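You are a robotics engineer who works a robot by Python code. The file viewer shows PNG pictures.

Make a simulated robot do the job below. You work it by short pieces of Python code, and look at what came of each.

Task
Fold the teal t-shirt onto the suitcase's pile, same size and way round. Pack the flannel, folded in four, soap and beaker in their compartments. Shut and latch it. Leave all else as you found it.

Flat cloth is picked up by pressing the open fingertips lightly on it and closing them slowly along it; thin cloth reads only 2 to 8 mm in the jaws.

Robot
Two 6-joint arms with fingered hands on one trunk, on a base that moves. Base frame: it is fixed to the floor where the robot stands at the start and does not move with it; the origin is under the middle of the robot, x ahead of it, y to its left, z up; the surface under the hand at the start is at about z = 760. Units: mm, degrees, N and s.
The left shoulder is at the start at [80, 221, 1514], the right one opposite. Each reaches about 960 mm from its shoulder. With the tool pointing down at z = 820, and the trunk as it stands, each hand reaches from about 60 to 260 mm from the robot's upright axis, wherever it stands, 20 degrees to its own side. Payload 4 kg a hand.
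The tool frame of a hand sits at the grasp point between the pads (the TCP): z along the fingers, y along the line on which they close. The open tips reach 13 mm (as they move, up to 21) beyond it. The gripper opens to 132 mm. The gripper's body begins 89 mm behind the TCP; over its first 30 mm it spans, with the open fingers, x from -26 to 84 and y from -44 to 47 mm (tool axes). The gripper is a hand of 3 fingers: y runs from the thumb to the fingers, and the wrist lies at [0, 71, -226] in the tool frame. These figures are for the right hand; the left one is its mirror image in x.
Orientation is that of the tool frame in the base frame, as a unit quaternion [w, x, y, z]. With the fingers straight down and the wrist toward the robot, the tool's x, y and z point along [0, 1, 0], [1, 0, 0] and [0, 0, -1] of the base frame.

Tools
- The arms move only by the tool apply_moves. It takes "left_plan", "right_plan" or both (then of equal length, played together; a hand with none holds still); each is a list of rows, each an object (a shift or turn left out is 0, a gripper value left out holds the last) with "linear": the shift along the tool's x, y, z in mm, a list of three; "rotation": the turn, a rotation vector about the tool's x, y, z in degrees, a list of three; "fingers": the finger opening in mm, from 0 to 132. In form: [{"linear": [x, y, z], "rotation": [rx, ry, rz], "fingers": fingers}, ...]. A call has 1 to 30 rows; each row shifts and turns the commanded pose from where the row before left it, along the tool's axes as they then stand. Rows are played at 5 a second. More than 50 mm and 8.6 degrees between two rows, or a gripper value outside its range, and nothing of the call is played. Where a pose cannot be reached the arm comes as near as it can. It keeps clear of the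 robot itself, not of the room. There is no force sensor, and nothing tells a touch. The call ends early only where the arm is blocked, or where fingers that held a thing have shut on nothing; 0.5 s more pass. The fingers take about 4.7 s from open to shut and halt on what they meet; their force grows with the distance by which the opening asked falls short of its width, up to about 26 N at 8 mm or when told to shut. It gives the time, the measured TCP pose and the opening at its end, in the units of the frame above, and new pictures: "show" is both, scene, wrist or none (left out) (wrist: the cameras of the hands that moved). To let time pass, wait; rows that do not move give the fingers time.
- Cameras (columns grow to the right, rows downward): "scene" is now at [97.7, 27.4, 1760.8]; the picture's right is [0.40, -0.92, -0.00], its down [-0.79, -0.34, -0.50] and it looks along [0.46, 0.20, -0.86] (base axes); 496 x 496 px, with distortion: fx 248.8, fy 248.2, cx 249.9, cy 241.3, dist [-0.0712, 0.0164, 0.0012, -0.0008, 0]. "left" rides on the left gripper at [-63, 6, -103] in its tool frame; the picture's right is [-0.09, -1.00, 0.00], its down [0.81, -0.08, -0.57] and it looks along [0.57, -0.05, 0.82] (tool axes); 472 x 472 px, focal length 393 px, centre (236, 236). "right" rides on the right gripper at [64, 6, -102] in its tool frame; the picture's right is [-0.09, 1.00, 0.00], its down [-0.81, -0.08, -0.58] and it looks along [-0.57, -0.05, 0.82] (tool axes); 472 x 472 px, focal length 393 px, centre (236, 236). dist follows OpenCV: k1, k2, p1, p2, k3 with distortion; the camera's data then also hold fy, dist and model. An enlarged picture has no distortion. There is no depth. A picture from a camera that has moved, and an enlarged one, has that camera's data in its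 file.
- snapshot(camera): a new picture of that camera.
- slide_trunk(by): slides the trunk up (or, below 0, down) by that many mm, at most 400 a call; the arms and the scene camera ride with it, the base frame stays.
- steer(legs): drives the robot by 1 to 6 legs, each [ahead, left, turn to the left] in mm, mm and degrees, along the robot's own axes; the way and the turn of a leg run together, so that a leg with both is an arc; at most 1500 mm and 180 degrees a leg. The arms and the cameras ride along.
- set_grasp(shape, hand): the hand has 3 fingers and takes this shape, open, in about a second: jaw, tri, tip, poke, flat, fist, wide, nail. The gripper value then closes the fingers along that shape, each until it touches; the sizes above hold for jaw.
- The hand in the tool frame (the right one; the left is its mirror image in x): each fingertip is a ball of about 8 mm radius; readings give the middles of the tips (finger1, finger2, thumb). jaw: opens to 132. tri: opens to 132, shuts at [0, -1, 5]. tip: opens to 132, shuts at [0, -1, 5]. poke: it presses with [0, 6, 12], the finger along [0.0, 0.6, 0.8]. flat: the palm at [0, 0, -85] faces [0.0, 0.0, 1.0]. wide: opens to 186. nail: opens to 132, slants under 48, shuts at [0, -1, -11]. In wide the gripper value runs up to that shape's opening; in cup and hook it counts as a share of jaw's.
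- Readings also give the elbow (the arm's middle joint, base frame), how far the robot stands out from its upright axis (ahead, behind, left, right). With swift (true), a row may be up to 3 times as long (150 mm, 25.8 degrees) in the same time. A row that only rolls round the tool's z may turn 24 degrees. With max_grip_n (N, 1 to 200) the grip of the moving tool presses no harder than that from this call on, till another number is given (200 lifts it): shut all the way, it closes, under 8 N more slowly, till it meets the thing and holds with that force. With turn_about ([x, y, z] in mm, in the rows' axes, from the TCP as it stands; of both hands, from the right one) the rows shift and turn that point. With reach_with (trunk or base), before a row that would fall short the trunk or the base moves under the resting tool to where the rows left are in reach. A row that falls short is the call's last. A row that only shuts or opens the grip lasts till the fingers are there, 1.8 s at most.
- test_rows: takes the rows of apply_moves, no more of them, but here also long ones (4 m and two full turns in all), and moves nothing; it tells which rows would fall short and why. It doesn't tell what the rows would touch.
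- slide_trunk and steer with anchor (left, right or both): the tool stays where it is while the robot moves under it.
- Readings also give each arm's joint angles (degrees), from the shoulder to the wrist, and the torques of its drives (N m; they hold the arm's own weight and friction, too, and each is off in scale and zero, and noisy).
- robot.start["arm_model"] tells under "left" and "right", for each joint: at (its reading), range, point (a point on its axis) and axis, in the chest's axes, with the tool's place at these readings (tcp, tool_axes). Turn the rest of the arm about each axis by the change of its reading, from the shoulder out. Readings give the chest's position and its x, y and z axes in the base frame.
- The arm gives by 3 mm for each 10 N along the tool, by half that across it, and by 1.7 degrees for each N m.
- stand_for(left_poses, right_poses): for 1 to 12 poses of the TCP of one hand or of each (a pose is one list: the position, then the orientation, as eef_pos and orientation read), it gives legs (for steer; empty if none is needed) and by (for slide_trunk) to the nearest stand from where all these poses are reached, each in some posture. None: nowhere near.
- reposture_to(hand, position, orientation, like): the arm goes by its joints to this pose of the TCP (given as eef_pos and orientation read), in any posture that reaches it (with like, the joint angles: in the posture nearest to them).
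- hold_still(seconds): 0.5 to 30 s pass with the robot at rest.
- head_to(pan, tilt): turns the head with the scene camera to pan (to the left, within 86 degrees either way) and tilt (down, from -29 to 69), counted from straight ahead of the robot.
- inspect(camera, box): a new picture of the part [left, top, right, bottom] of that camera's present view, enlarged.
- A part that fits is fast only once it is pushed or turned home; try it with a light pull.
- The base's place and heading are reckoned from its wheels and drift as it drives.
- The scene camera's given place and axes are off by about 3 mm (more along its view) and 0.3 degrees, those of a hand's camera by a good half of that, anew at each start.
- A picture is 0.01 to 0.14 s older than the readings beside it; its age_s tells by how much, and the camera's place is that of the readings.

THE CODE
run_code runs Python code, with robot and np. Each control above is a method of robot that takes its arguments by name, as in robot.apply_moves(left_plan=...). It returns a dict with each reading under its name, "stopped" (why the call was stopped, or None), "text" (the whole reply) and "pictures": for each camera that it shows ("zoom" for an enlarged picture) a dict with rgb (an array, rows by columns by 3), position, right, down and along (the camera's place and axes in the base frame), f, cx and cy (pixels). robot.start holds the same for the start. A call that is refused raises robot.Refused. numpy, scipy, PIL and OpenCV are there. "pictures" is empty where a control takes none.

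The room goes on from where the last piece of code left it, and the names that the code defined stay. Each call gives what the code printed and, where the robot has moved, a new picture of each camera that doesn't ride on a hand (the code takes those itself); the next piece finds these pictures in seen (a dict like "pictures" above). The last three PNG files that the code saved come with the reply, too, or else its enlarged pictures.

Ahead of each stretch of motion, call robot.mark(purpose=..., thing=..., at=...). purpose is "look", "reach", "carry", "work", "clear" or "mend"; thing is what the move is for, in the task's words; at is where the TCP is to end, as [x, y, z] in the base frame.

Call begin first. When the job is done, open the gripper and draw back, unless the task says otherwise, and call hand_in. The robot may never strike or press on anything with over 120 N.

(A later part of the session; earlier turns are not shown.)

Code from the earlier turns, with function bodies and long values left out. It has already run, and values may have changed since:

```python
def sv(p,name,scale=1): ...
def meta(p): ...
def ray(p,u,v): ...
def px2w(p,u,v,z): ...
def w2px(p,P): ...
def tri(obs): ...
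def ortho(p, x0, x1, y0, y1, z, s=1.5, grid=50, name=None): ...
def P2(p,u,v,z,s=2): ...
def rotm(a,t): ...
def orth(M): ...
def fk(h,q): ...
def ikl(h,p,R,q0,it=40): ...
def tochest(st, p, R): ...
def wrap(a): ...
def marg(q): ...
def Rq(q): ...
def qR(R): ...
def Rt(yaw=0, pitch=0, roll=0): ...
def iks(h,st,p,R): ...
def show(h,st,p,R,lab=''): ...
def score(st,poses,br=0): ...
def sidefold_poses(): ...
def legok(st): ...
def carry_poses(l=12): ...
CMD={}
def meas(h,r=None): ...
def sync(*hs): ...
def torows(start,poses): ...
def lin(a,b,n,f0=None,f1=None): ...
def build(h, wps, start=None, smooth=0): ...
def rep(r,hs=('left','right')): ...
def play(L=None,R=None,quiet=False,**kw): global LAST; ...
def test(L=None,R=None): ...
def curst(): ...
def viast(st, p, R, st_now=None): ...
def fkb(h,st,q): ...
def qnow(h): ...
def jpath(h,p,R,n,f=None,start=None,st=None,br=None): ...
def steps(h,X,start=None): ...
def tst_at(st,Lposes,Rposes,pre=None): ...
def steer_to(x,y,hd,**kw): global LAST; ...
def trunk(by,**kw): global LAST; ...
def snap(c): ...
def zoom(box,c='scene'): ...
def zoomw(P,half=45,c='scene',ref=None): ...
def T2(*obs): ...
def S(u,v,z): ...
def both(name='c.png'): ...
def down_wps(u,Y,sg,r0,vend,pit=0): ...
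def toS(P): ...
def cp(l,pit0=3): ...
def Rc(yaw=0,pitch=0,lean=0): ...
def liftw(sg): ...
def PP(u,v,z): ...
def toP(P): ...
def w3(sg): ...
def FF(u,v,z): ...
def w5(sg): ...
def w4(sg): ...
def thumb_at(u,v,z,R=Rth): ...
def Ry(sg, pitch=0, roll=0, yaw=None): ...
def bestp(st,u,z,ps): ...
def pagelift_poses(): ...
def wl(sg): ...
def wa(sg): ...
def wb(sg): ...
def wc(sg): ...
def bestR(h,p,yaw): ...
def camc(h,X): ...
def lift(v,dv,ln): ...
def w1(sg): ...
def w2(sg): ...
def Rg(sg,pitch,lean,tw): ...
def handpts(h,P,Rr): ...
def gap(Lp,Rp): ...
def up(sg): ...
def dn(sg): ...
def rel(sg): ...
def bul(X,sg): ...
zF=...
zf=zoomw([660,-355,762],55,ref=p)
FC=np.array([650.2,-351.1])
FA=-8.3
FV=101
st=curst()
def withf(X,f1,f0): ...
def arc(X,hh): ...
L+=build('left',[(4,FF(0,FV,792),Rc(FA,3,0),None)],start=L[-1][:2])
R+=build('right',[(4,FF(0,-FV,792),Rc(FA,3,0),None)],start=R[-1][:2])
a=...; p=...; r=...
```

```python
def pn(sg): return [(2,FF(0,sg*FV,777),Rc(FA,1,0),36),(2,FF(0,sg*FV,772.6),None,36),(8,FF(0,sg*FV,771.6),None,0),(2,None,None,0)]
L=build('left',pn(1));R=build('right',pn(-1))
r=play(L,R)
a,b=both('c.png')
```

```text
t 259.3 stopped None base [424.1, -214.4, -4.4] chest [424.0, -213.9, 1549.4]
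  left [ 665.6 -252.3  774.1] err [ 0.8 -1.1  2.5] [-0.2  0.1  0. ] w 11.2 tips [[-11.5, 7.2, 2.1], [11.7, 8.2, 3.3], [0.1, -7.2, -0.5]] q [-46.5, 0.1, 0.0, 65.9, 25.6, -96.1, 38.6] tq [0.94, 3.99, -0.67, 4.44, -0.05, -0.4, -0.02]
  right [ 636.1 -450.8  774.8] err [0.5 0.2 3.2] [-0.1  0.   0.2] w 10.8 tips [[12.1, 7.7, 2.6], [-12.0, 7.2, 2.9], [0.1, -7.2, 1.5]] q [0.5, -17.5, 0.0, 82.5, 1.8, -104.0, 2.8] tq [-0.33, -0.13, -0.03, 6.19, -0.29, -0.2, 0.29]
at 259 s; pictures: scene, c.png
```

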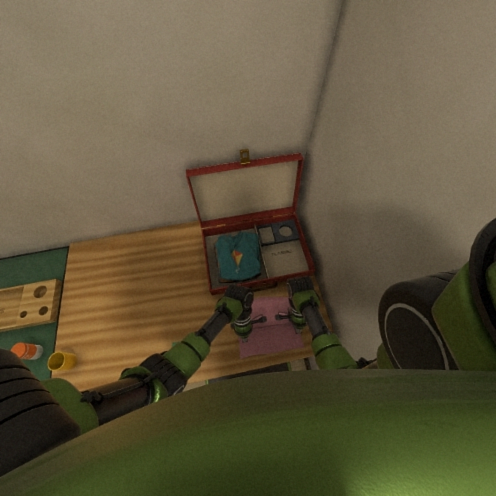

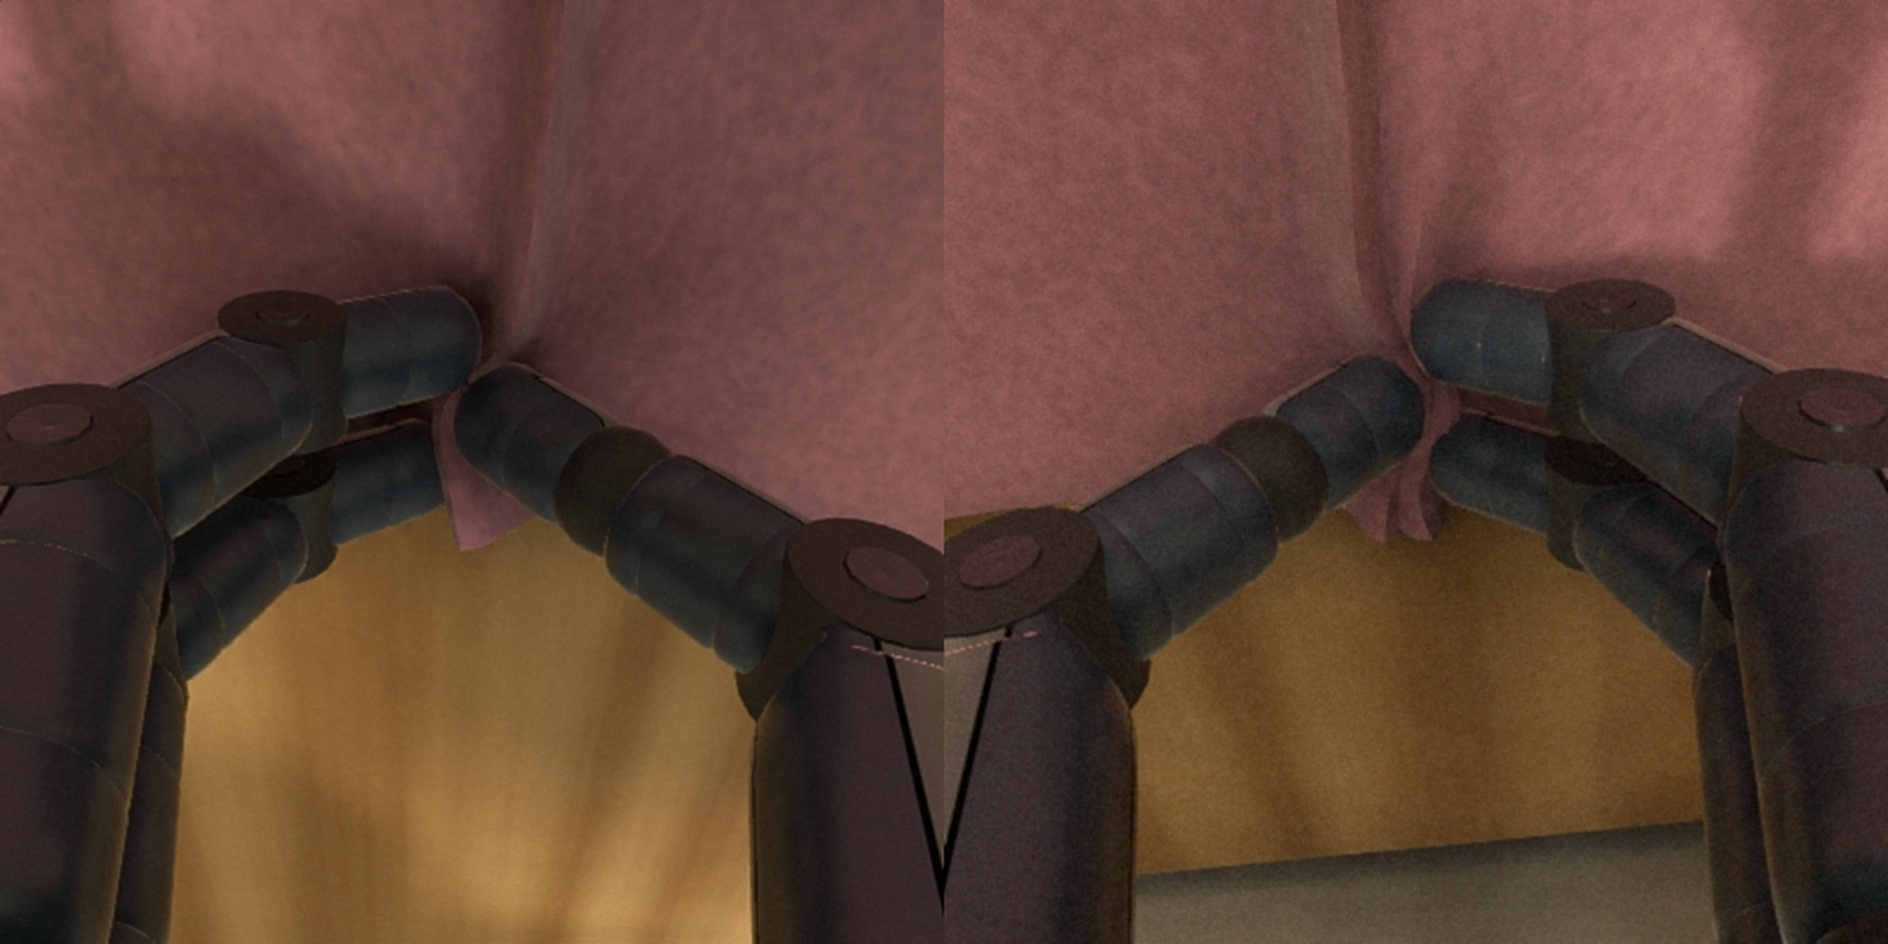

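```python
def f1(sg): return [(4,FF(3,sg*(FV+1),835),Rc(FA,10,0),None),(4,FF(22,sg*(FV+1),900),Rc(FA,24,0),None),(4,FF(80,sg*(FV+1),902),Rc(FA,28,0),None),(2,FF(90,sg*(FV+1),890),None,None),(2,FF(76,sg*(FV+1),868),None,None),(7,FF(-18,sg*(FV+1),784),Rc(FA,28,0),None)]
L=build('left',f1(1),smooth=1);R=build('right',f1(-1),smooth=1)
print(steps('left',L),steps('right',R),min(marg(iks('right',curst(),x[0],x[1])[0]) for x in R))
r=robot.test_rows(left_plan=torows(CMD['left'],L),right_plan=torows(CMD['right'],R));print(r['text'])
if 'every row is in reach' in r['text']:
    robot.mark(purpose='work',thing='flannel',at=[float(v) for v in R[-1][0]])
    r=play(L,R)
    a,b=both('c.png')
    p=snap('scene');z=zoomw([680,-355,762],50,ref=p);sv(z,'z.png',2);zf=z
    ortho(zf,560,830,-520,-190,765,s=2.5,name='o.png')
```

```text
(np.float64(18.0), np.float64(3.5)) (np.float64(18.0), np.float64(3.5)) 10.196188869058389
every row is in reach
left fingertips at the last pose, as now bent (base frame): [[653.0, -260.0, 786.0], [657.0, -237.0, 785.0], [641.0, -246.0, 781.0]]
right fingertips at the last pose, as now bent (base frame): [[628.0, -439.0, 787.0], [625.0, -463.0, 786.0], [612.0, -449.0, 780.0]]
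t 264.6 stopped None base [424.1, -214.4, -4.4] chest [423.4, -214.0, 1549.4]
  left [ 647.  -248.3  786. ] err [-0.1 -0.7  2. ] [ 0.  -0.3 -0.2] w 9.1 tips [[-12.3, 6.8, 3.6], [11.7, 8.2, 3.3], [0.4, -5.9, -0.3]] q [-66.6, -13.5, 0.0, 82.6, 10.8, -74.7, 59.4] tq [1.85, 0.07, -0.74, 5.36, -0.1, -0.69, 0.16]
  right [ 617.7 -449.4  786. ] err [0. 0. 2.] [-0.1 -0.2 -0.1] w 8.6 tips [[11.6, 8.5, 2.4], [-12.0, 7.2, 2.9], [0.7, -6.4, 2.1]] q [-3.2, -35.7, 0.0, 95.6, 1.4, -71.7, 6.3] tq [0.39, -5.1, -0.06, 7.67, -0.77, -0.03, 0.46]
at 265 s; pictures: scene, c.png, z.png, o.png
```

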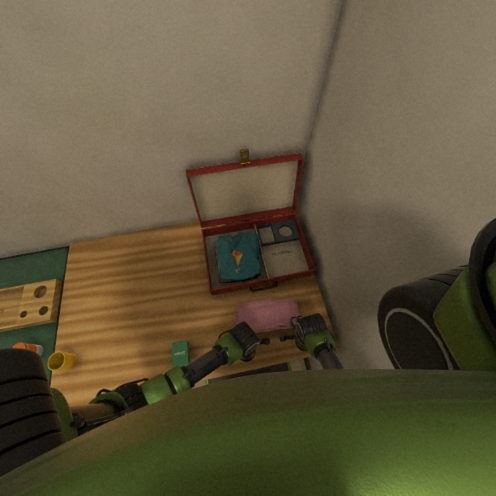

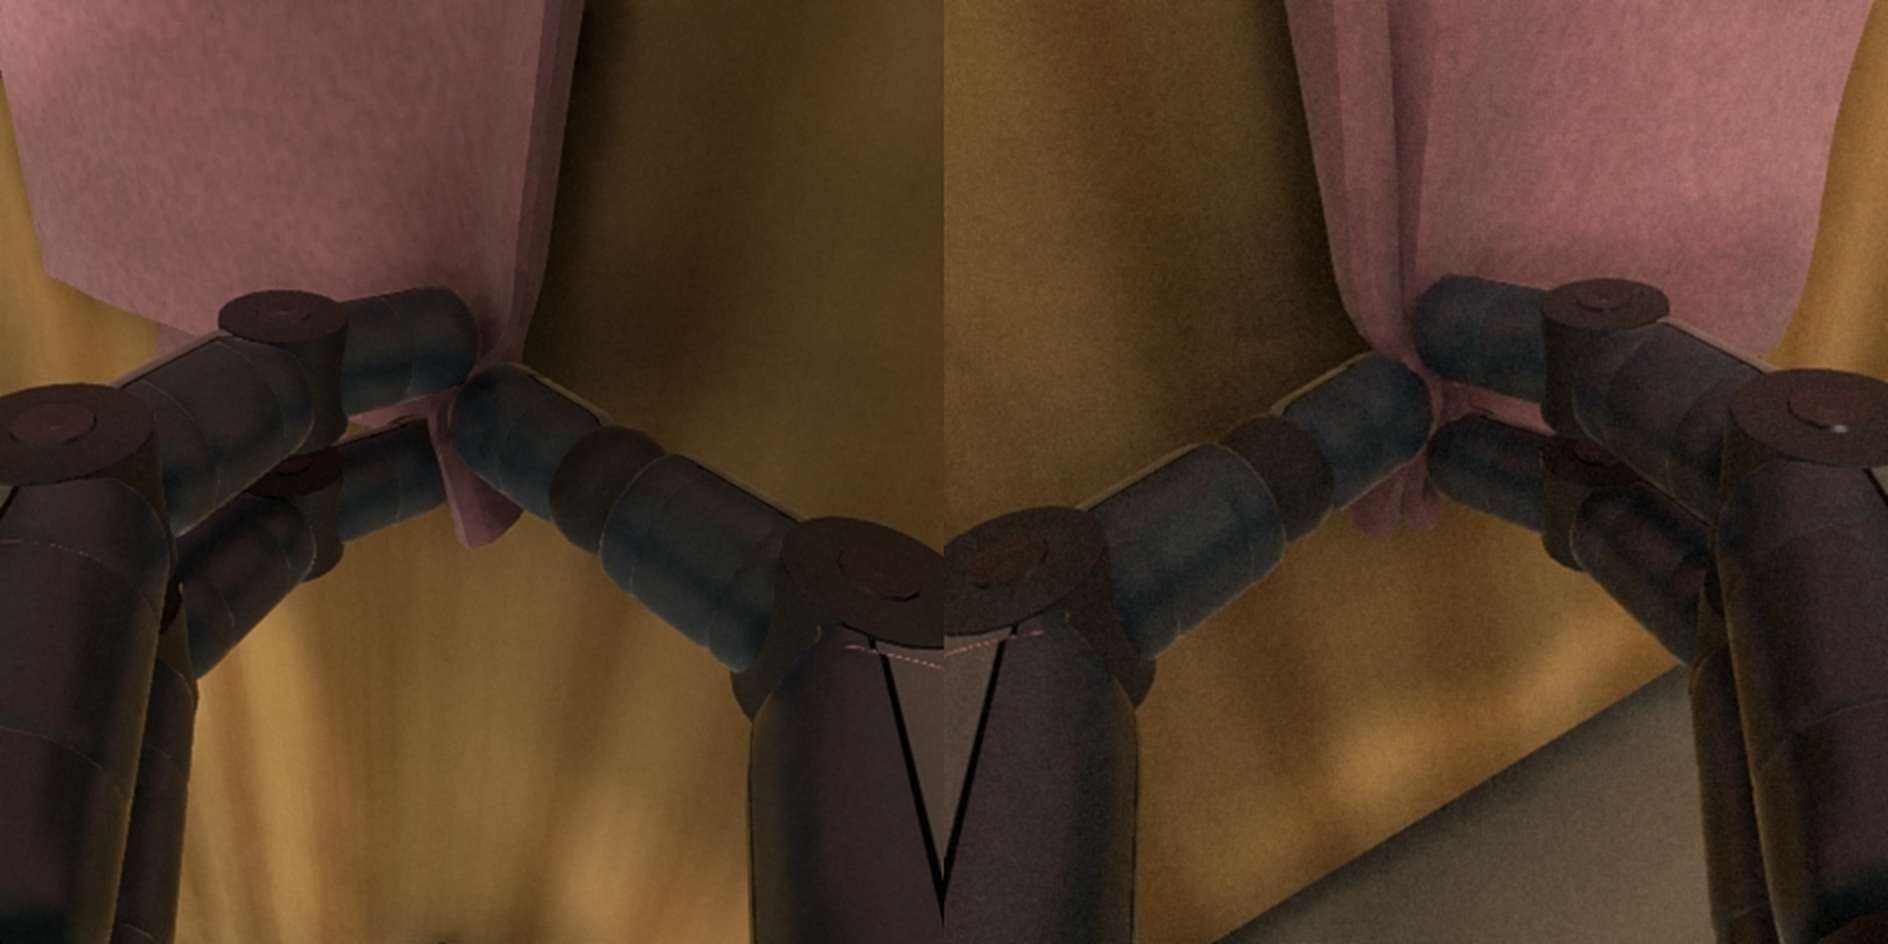

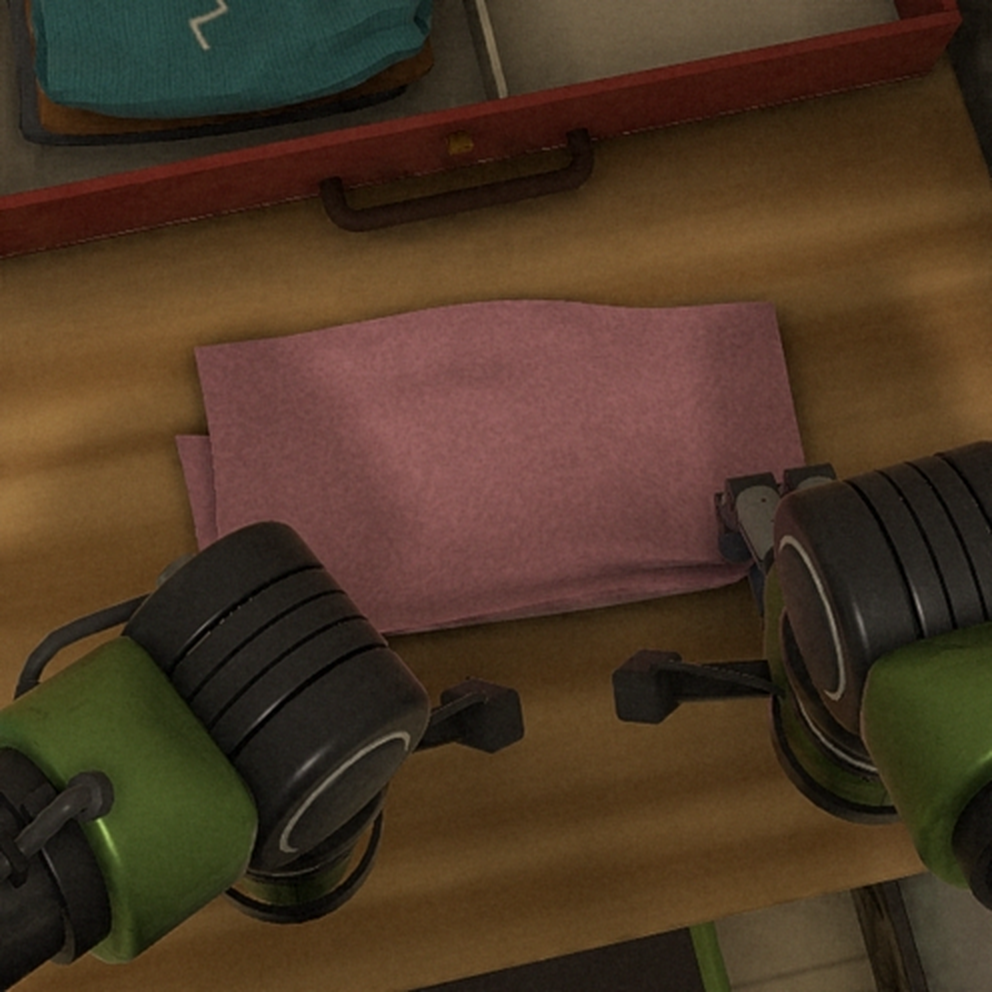

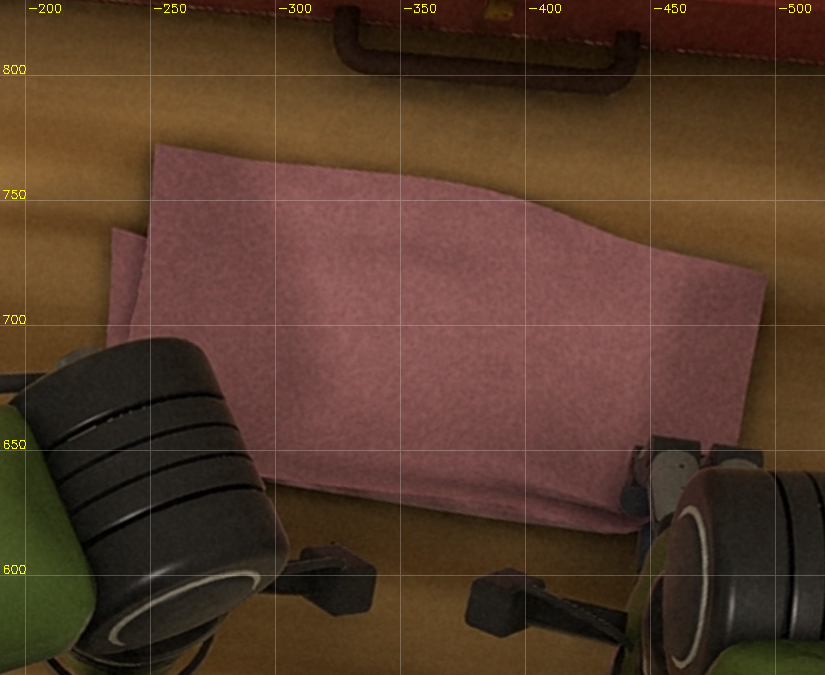

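```python
def toF(P):
    a_=np.radians(FA);d_=np.array(P[:2])-FC;return np.round([d_[0]*np.cos(a_)+d_[1]*np.sin(a_),-d_[0]*np.sin(a_)+d_[1]*np.cos(a_)],1)
def rl(sg,u2,v2): return [(4,FF(-20,sg*102,789),None,26),(3,FF(-38,sg*102,828),Rc(FA,26,0),26),(6,FF(u2,v2,835),Rc(FA,10,0),26)]
L=build('left',rl(1,70,98),smooth=0);R=build('right',rl(-1,60,-104),smooth=0)
print(steps('left',L),steps('right',R),min(marg(iks('right',curst(),x[0],x[1])[0]) for x in R))
r=robot.test_rows(left_plan=torows(CMD['left'],L),right_plan=torows(CMD['right'],R));print(r['text'])
if 'every row is in reach' in r['text']:
    robot.mark(purpose='clear',thing='flannel',at=[float(v) for v in R[-1][0]])
    r=play(L,R)
    a,b=both('c.png')
    p=snap('scene');z=zoomw([680,-355,762],50,ref=p);sv(z,'z.png',2);zf=z
    ortho(zf,560,830,-520,-190,765,s=2.5,name='o.png')
```

```text
(np.float64(18.1), np.float64(2.7)) (np.float64(16.4), np.float64(2.7)) 7.356691368849923
every row is in reach
left fingertips at the last pose, as now bent (base frame): [[739.0, -277.0, 833.0], [744.0, -253.0, 833.0], [728.0, -263.0, 834.0]]
right fingertips at the last pose, as now bent (base frame): [[705.0, -452.0, 834.0], [702.0, -476.0, 834.0], [689.0, -462.0, 834.0]]
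t 267.8 stopped None base [424.1, -214.4, -4.4] chest [426.2, -214.9, 1549.4]
  left [ 734.3 -264.1  835. ] err [0.7 0.1 0. ] [ 0.   0.2 -0.1] w 26.8 tips [[-12.3, 20.9, 5.9], [11.6, 21.5, 5.3], [0.1, -21.8, 3.9]] q [-43.2, -0.8, 0.0, 79.5, 19.0, -102.1, 39.7] tq [0.29, 6.21, -0.7, 6.96, 0.22, -0.46, -0.07]
  right [ 695.2 -463.1  835.9] err [ 0.6 -0.4  0.9] [-0.2  0.  -0. ] w 26.6 tips [[11.8, 21.0, 5.7], [-12.3, 20.1, 3.9], [0.6, -21.8, 4.2]] q [1.6, -19.0, 0.0, 96.5, 0.9, -107.3, 2.1] tq [-0.26, 0.91, -0.39, 9.58, 0.13, -0.32, 0.13]
at 268 s; pictures: scene, c.png, z.png, o.png
```

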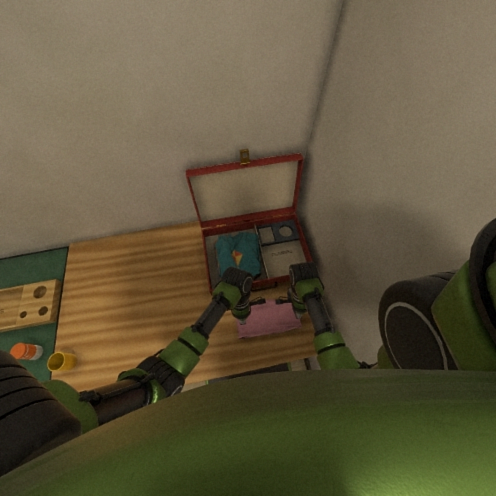

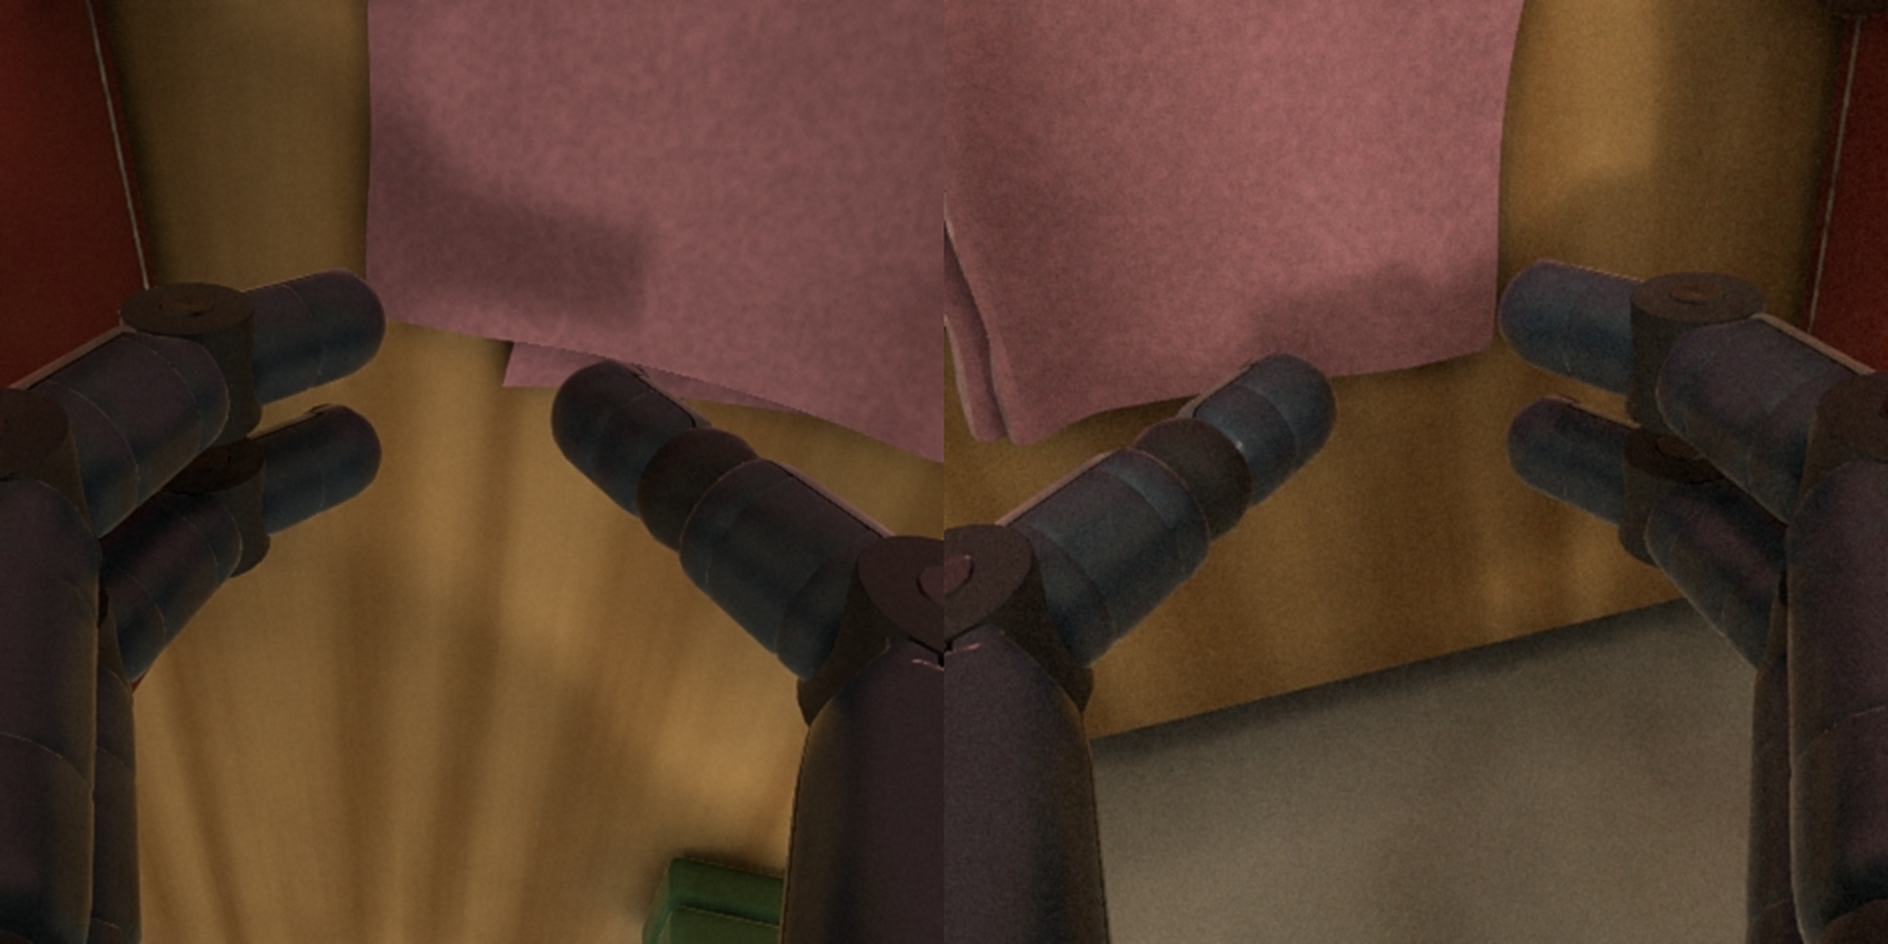

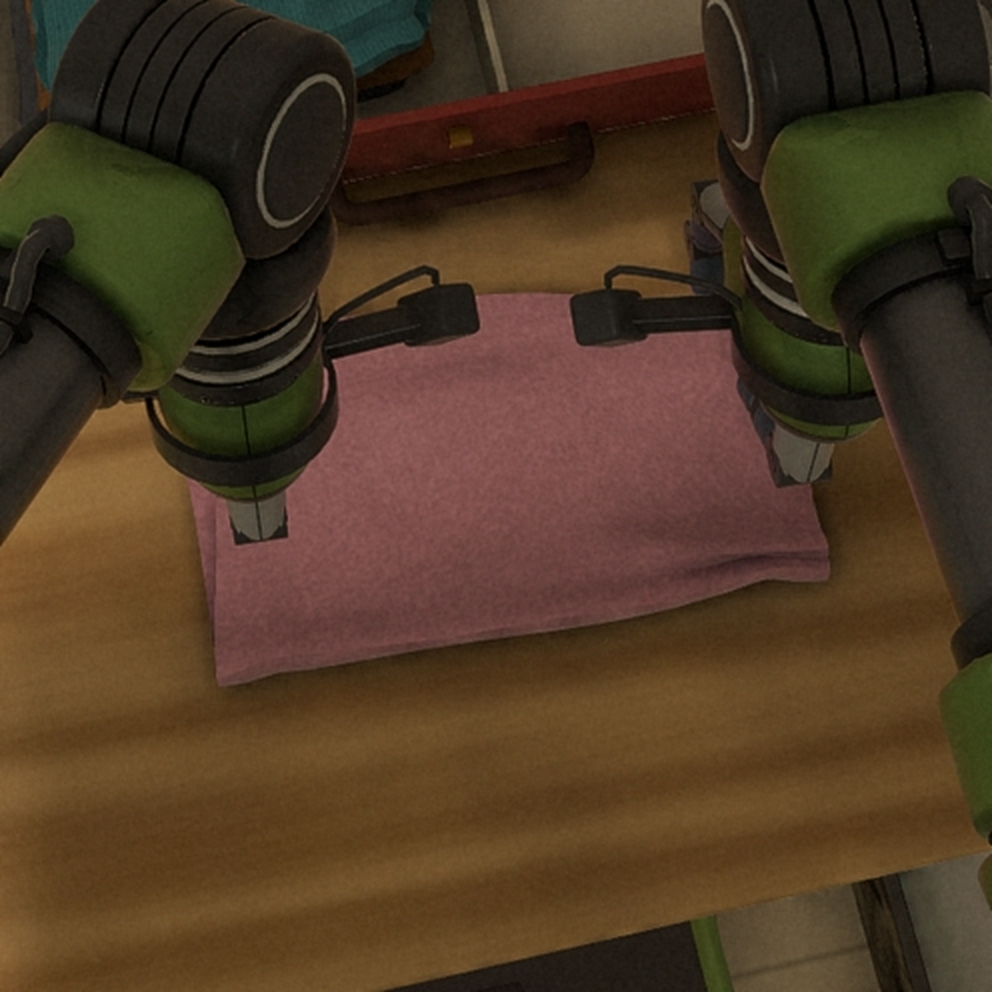

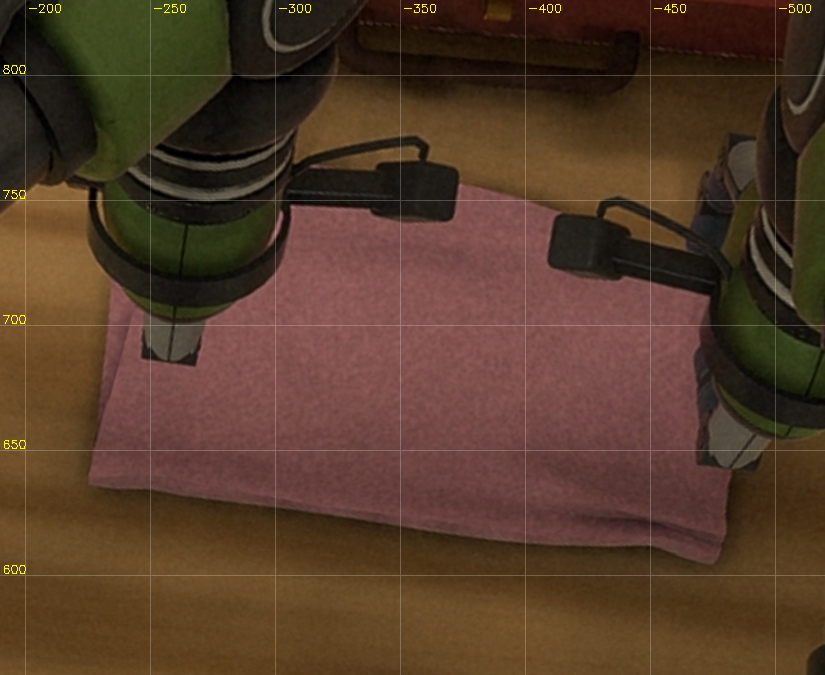

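```python
print('L top',toF(P2(a,366,315,762)),toF(P2(a,368,150,762)),'L bottom',toF(P2(a,503,386,762)),toF(P2(a,513,343,762)),'R top',toF(P2(b,1493-944,348,762)),toF(P2(b,1500-944,200,762)))
L=build('left',[(3,FF(87,96,790),Rc(FA,2,0),22),(2,FF(87,96,776),Rc(FA,1,0),22),(1,FF(87,96,772.6),None,22),(6,FF(76,96,771.8),None,0),(2,None,None,0)])
R=build('right',[(3,FF(76,-108,790),Rc(FA,2,0),20),(2,FF(76,-108,776),Rc(FA,1,0),20),(1,FF(76,-108,772.6),None,20),(6,FF(66,-108,771.8),None,0),(2,None,None,0)])
r=robot.test_rows(left_plan=torows(CMD['left'],L),right_plan=torows(CMD['right'],R));print(r['text'])
if 'every row is in reach' in r['text']:
    robot.mark(purpose='mend',thing='flannel',at=[float(v) for v in L[-1][0]])
    r=play(L,R)
    a,b=both('c.png')
```

```text
L top [109.3 117.5] [109.4  78.6] L bottom [ 73.3 130.8] [ 72.2 118.7] R top [  92.2 -131.1] [ 95.2 -94.8]
every row is in reach
left fingertips at the last pose, as now bent (base frame): [[759.0, -282.0, 766.0], [762.0, -258.0, 767.0], [718.0, -264.0, 767.0]]
right fingertips at the last pose, as now bent (base frame): [[723.0, -458.0, 768.0], [720.0, -482.0, 768.0], [679.0, -464.0, 768.0]]
t 270.7 stopped None base [424.2, -214.4, -4.4] chest [425.0, -214.1, 1549.5]
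  left [ 740.9 -268.7  774. ] err [ 1.6 -1.6  2.2] [-0.2  0.  -0.1] w 12.2 tips [[-11.7, 6.5, 2.5], [12.3, 7.5, 1.8], [-0.4, -7.0, -0.4]] q [-39.6, 11.0, 0.0, 52.3, 21.9, -96.0, 31.6] tq [0.69, 5.62, -0.83, 4.14, 0.04, -0.77, 0.07]
  right [ 702.  -467.3  774.7] err [2.1 0.2 2.9] [0.1 0.  0.1] w 11.2 tips [[12.5, 7.4, 2.7], [-12.0, 7.5, 4.1], [-0.9, -7.4, -0.7]] q [2.8, -8.0, 0.0, 74.6, 0.6, -105.5, 0.7] tq [0.21, 0.72, -0.21, 4.65, -0.36, -0.46, 0.33]
at 271 s; pictures: scene, c.png
```

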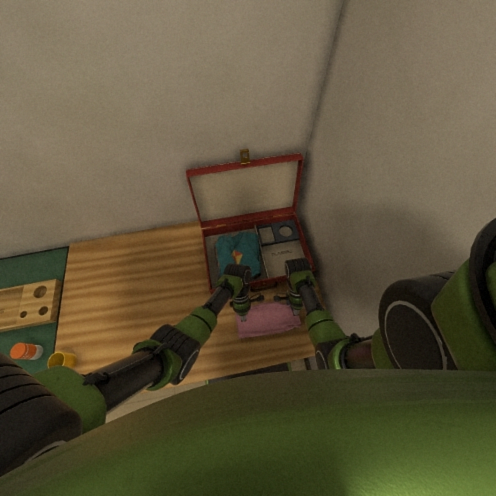

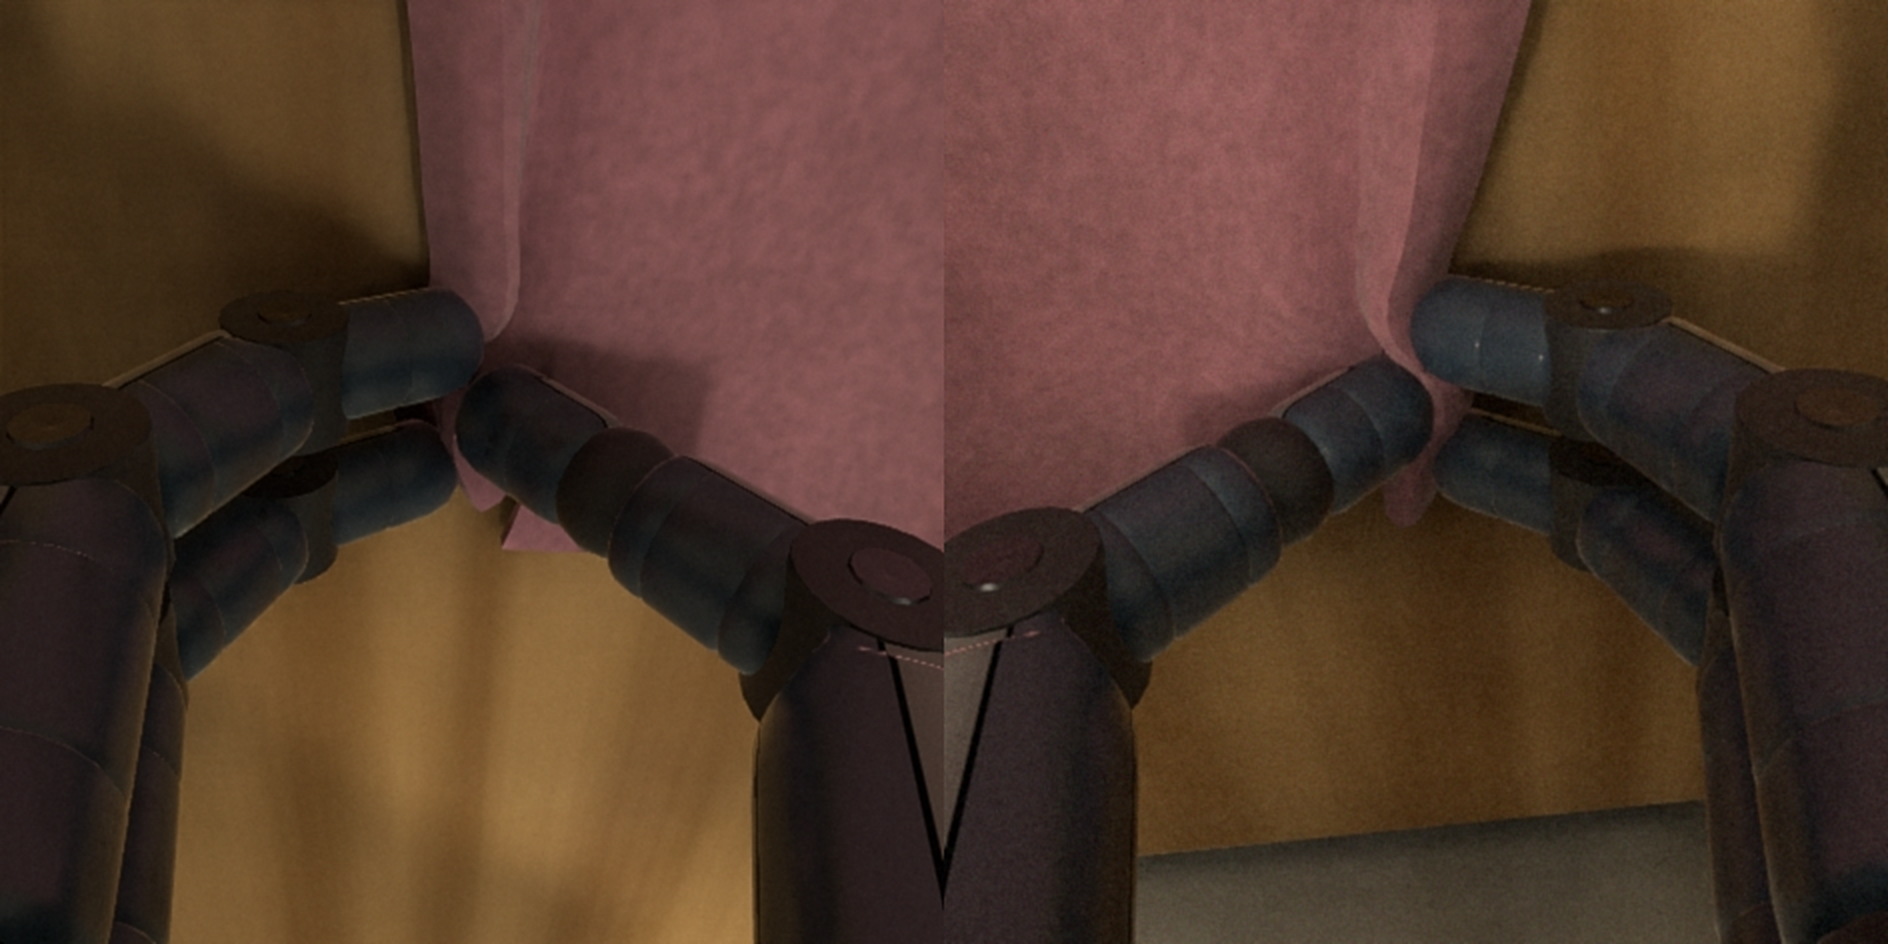

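```python
L=build('left',[(3,FF(62,99,812),Rc(FA,6,0),None),(4,FF(0,105,846),Rc(FA,14,0),None)],smooth=1)
R=build('right',[(3,FF(54,-105,812),Rc(FA,6,0),None),(4,FF(2,-99,848),Rc(FA,14,0),None)],smooth=1)
r=robot.test_rows(left_plan=torows(CMD['left'],L),right_plan=torows(CMD['right'],R));print(r['text'])
if 'every row is in reach' in r['text']:
    r=play(L,R)
    a,b=both('c.png')
    p=snap('scene');z=zoomw([680,-355,762],50,ref=p);sv(z,'z.png',2);zf=z
    ortho(zf,560,830,-520,-190,762,s=2.5,name='o.png')
```

```text
every row is in reach
left fingertips at the last pose, as now bent (base frame): [[670.0, -260.0, 845.0], [676.0, -237.0, 845.0], [659.0, -246.0, 844.0]]
right fingertips at the last pose, as now bent (base frame): [[648.0, -438.0, 848.0], [645.0, -462.0, 848.0], [632.0, -448.0, 847.0]]
t 273.5 stopped None base [424.1, -214.4, -4.4] chest [423.8, -214.1, 1549.4]
  left [ 665.8 -247.9  845.6] err [ 0.4 -0.7 -0.4] [-0.1  0.2 -0.1] w 6.5 tips [[-11.9, -0.5, 0.1], [12.4, 9.1, 4.5], [0.9, -5.4, 0.7]] q [-52.9, -11.2, 0.0, 92.0, 19.7, -97.9, 48.9] tq [0.74, 3.28, -0.69, 6.49, 0.14, -0.31, -0.07]
  right [ 637.5 -448.7  849.4] err [-0.4  0.7  1.4] [-0.1  0.2 -0. ] w 10.6 tips [[12.5, 7.4, 2.7], [-12.0, 7.5, 4.1], [-0.1, -5.4, 0.2]] q [-1.2, -30.2, 0.0, 106.0, 2.1, -101.8, 4.8] tq [-0.33, -1.8, -0.16, 9.28, -0.04, -0.21, 0.24]
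at 275 s; pictures: scene, c.png, z.png, o.png
```

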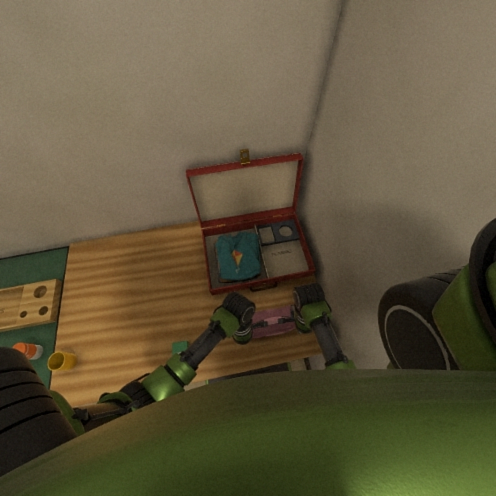

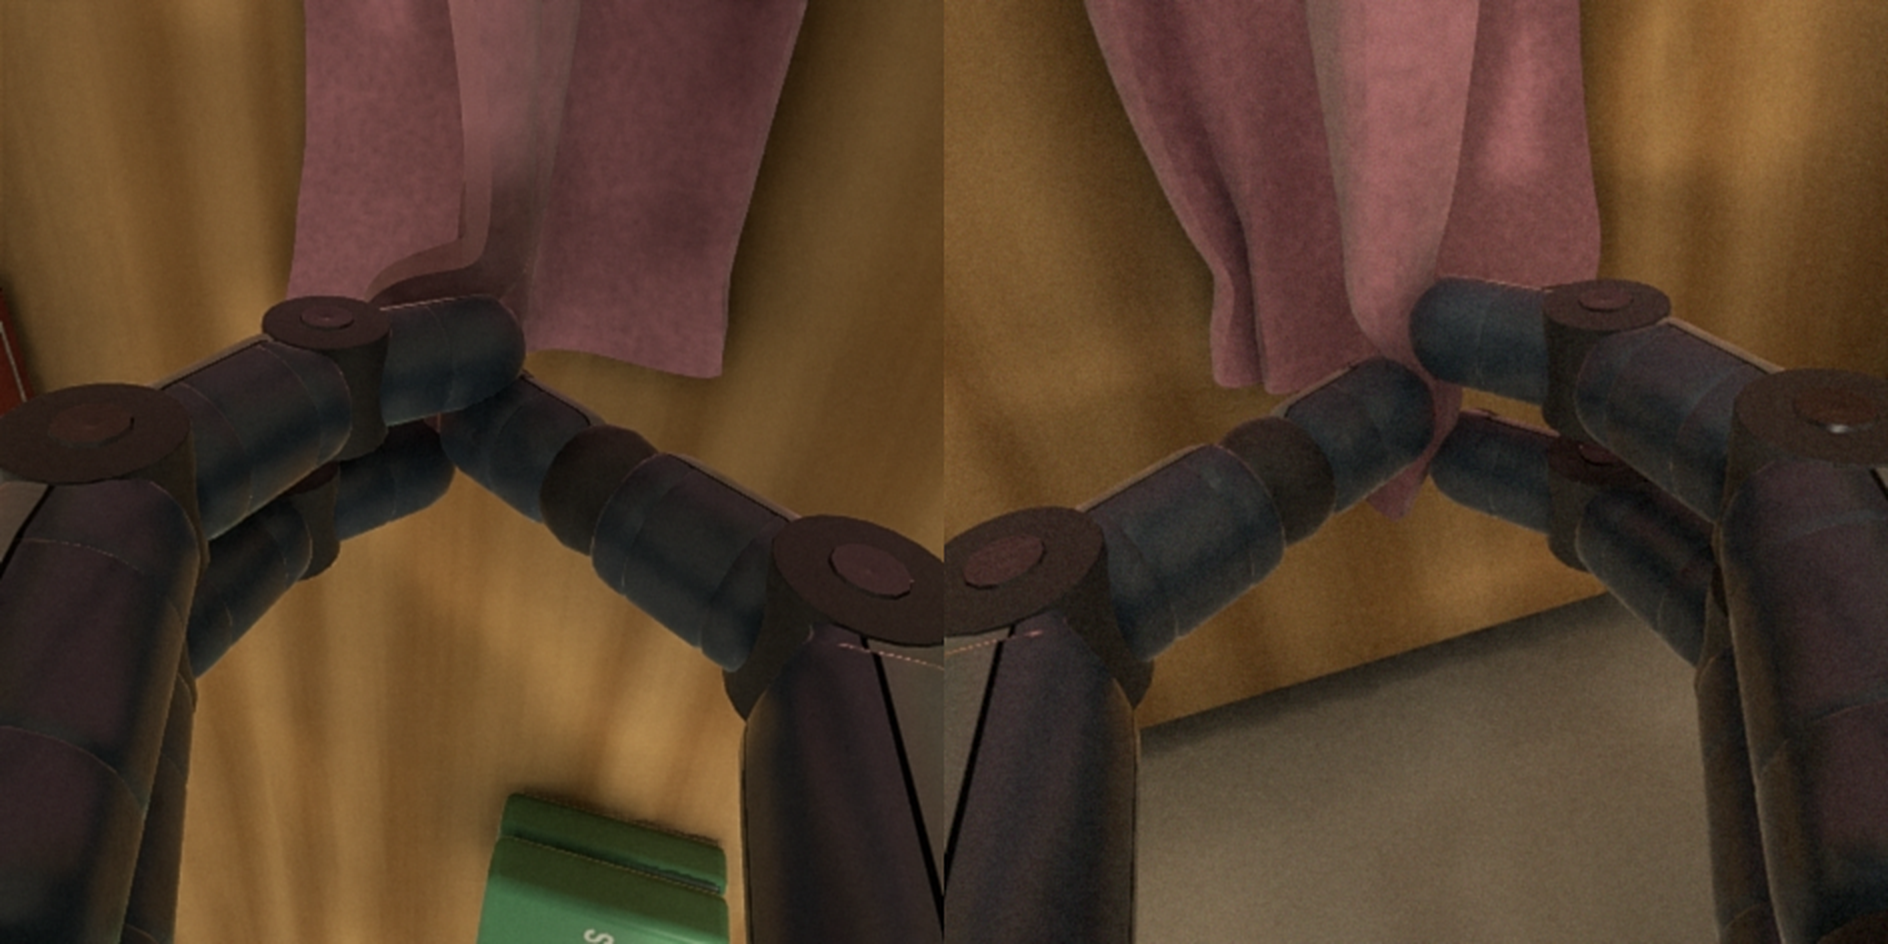

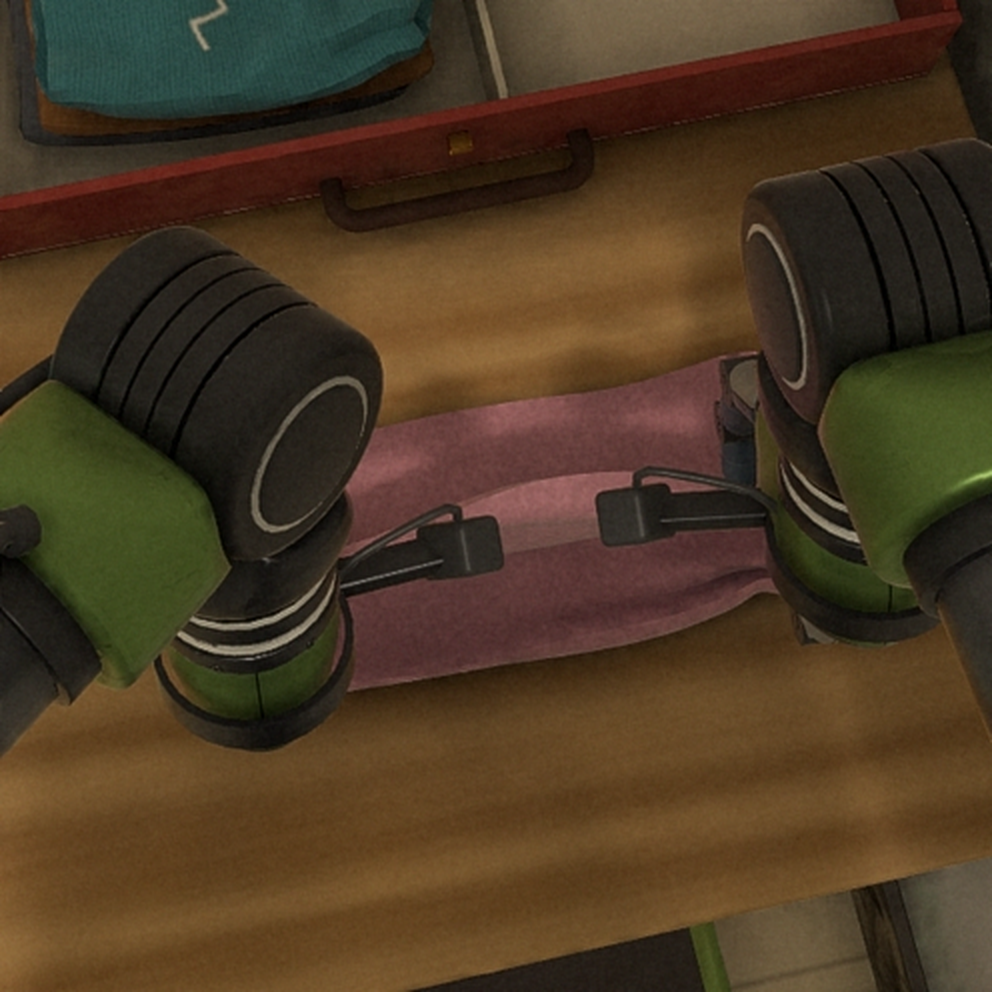

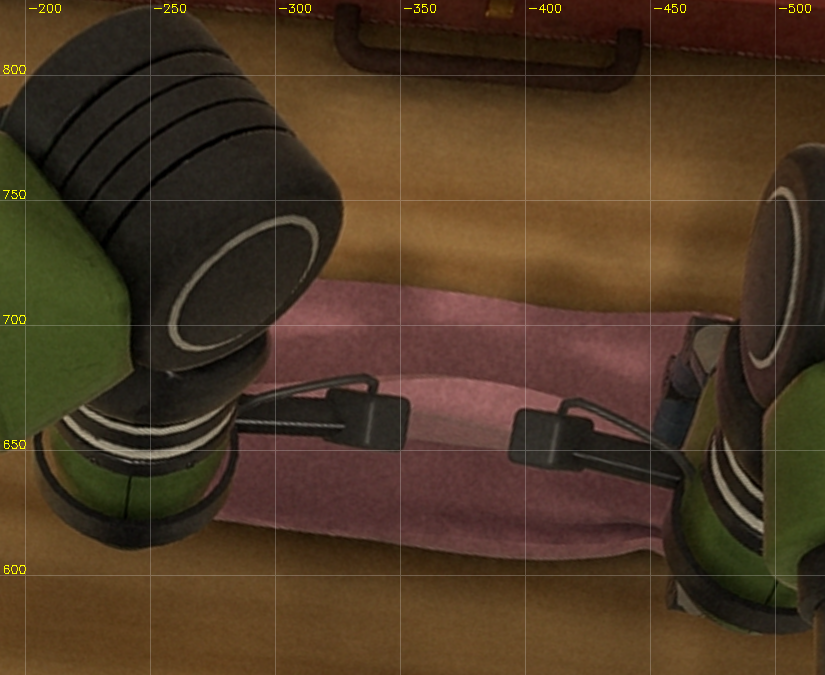

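```python
L=build('left',[(3,FF(-14,107,858),Rc(FA,16,0),None),(4,FF(20,107,824),Rc(FA,8,0),None),(3,FF(38,107,790),Rc(FA,2,0),None),(2,FF(40,107,780),Rc(FA,1,0),None)],smooth=1)
R=build('right',[(3,FF(-16,-98,874),Rc(FA,18,0),None),(4,FF(22,-98,828),Rc(FA,8,0),None),(3,FF(41,-98,790),Rc(FA,2,0),None),(2,FF(43,-98,780),Rc(FA,1,0),None)],smooth=1)
r=robot.test_rows(left_plan=torows(CMD['left'],L),right_plan=torows(CMD['right'],R));print(r['text'])
if 'every row is in reach' in r['text']:
    r=play(L,R)
    a,b=both('c.png')
    p=snap('scene');z=zoomw([680,-355,762],50,ref=p);sv(z,'z.png',2);zf=z
    ortho(zf,560,830,-520,-190,762,s=2.5,name='o.png')
```

```text
every row is in reach
left fingertips at the last pose, as now bent (base frame): [[705.0, -263.0, 779.0], [716.0, -240.0, 776.0], [702.0, -250.0, 780.0]]
right fingertips at the last pose, as now bent (base frame): [[688.0, -443.0, 778.0], [685.0, -467.0, 778.0], [673.0, -453.0, 781.0]]
t 280.2 stopped None base [424.1, -214.4, -4.4] chest [424.7, -214.3, 1549.5]
  left [ 705.7 -251.2  780.3] err [ 0.5 -0.2  0.3] [-0.1 -0.1  0. ] w 6.1 tips [[-11.9, -0.5, 0.1], [12.4, 9.1, 4.5], [0.3, -4.1, -0.3]] q [-41.6, 3.6, 0.0, 63.2, 22.9, -98.4, 34.8] tq [1.85, 6.52, -0.77, 4.94, -0.22, -0.52, 0.06]
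  right [ 678.4 -454.2  782. ] err [-0.2  0.1  2. ] [-0.2 -0.   0. ] w 10.4 tips [[12.5, 7.4, 2.7], [-12.0, 7.5, 4.1], [-0.1, -5.4, 0.2]] q [0.3, -12.2, 0.0, 79.8, 2.0, -106.4, 3.3] tq [-0.81, 2.91, -0.04, 7.05, -0.14, -0.34, 0.36]
at 280 s; pictures: scene, c.png, z.png, o.png
```

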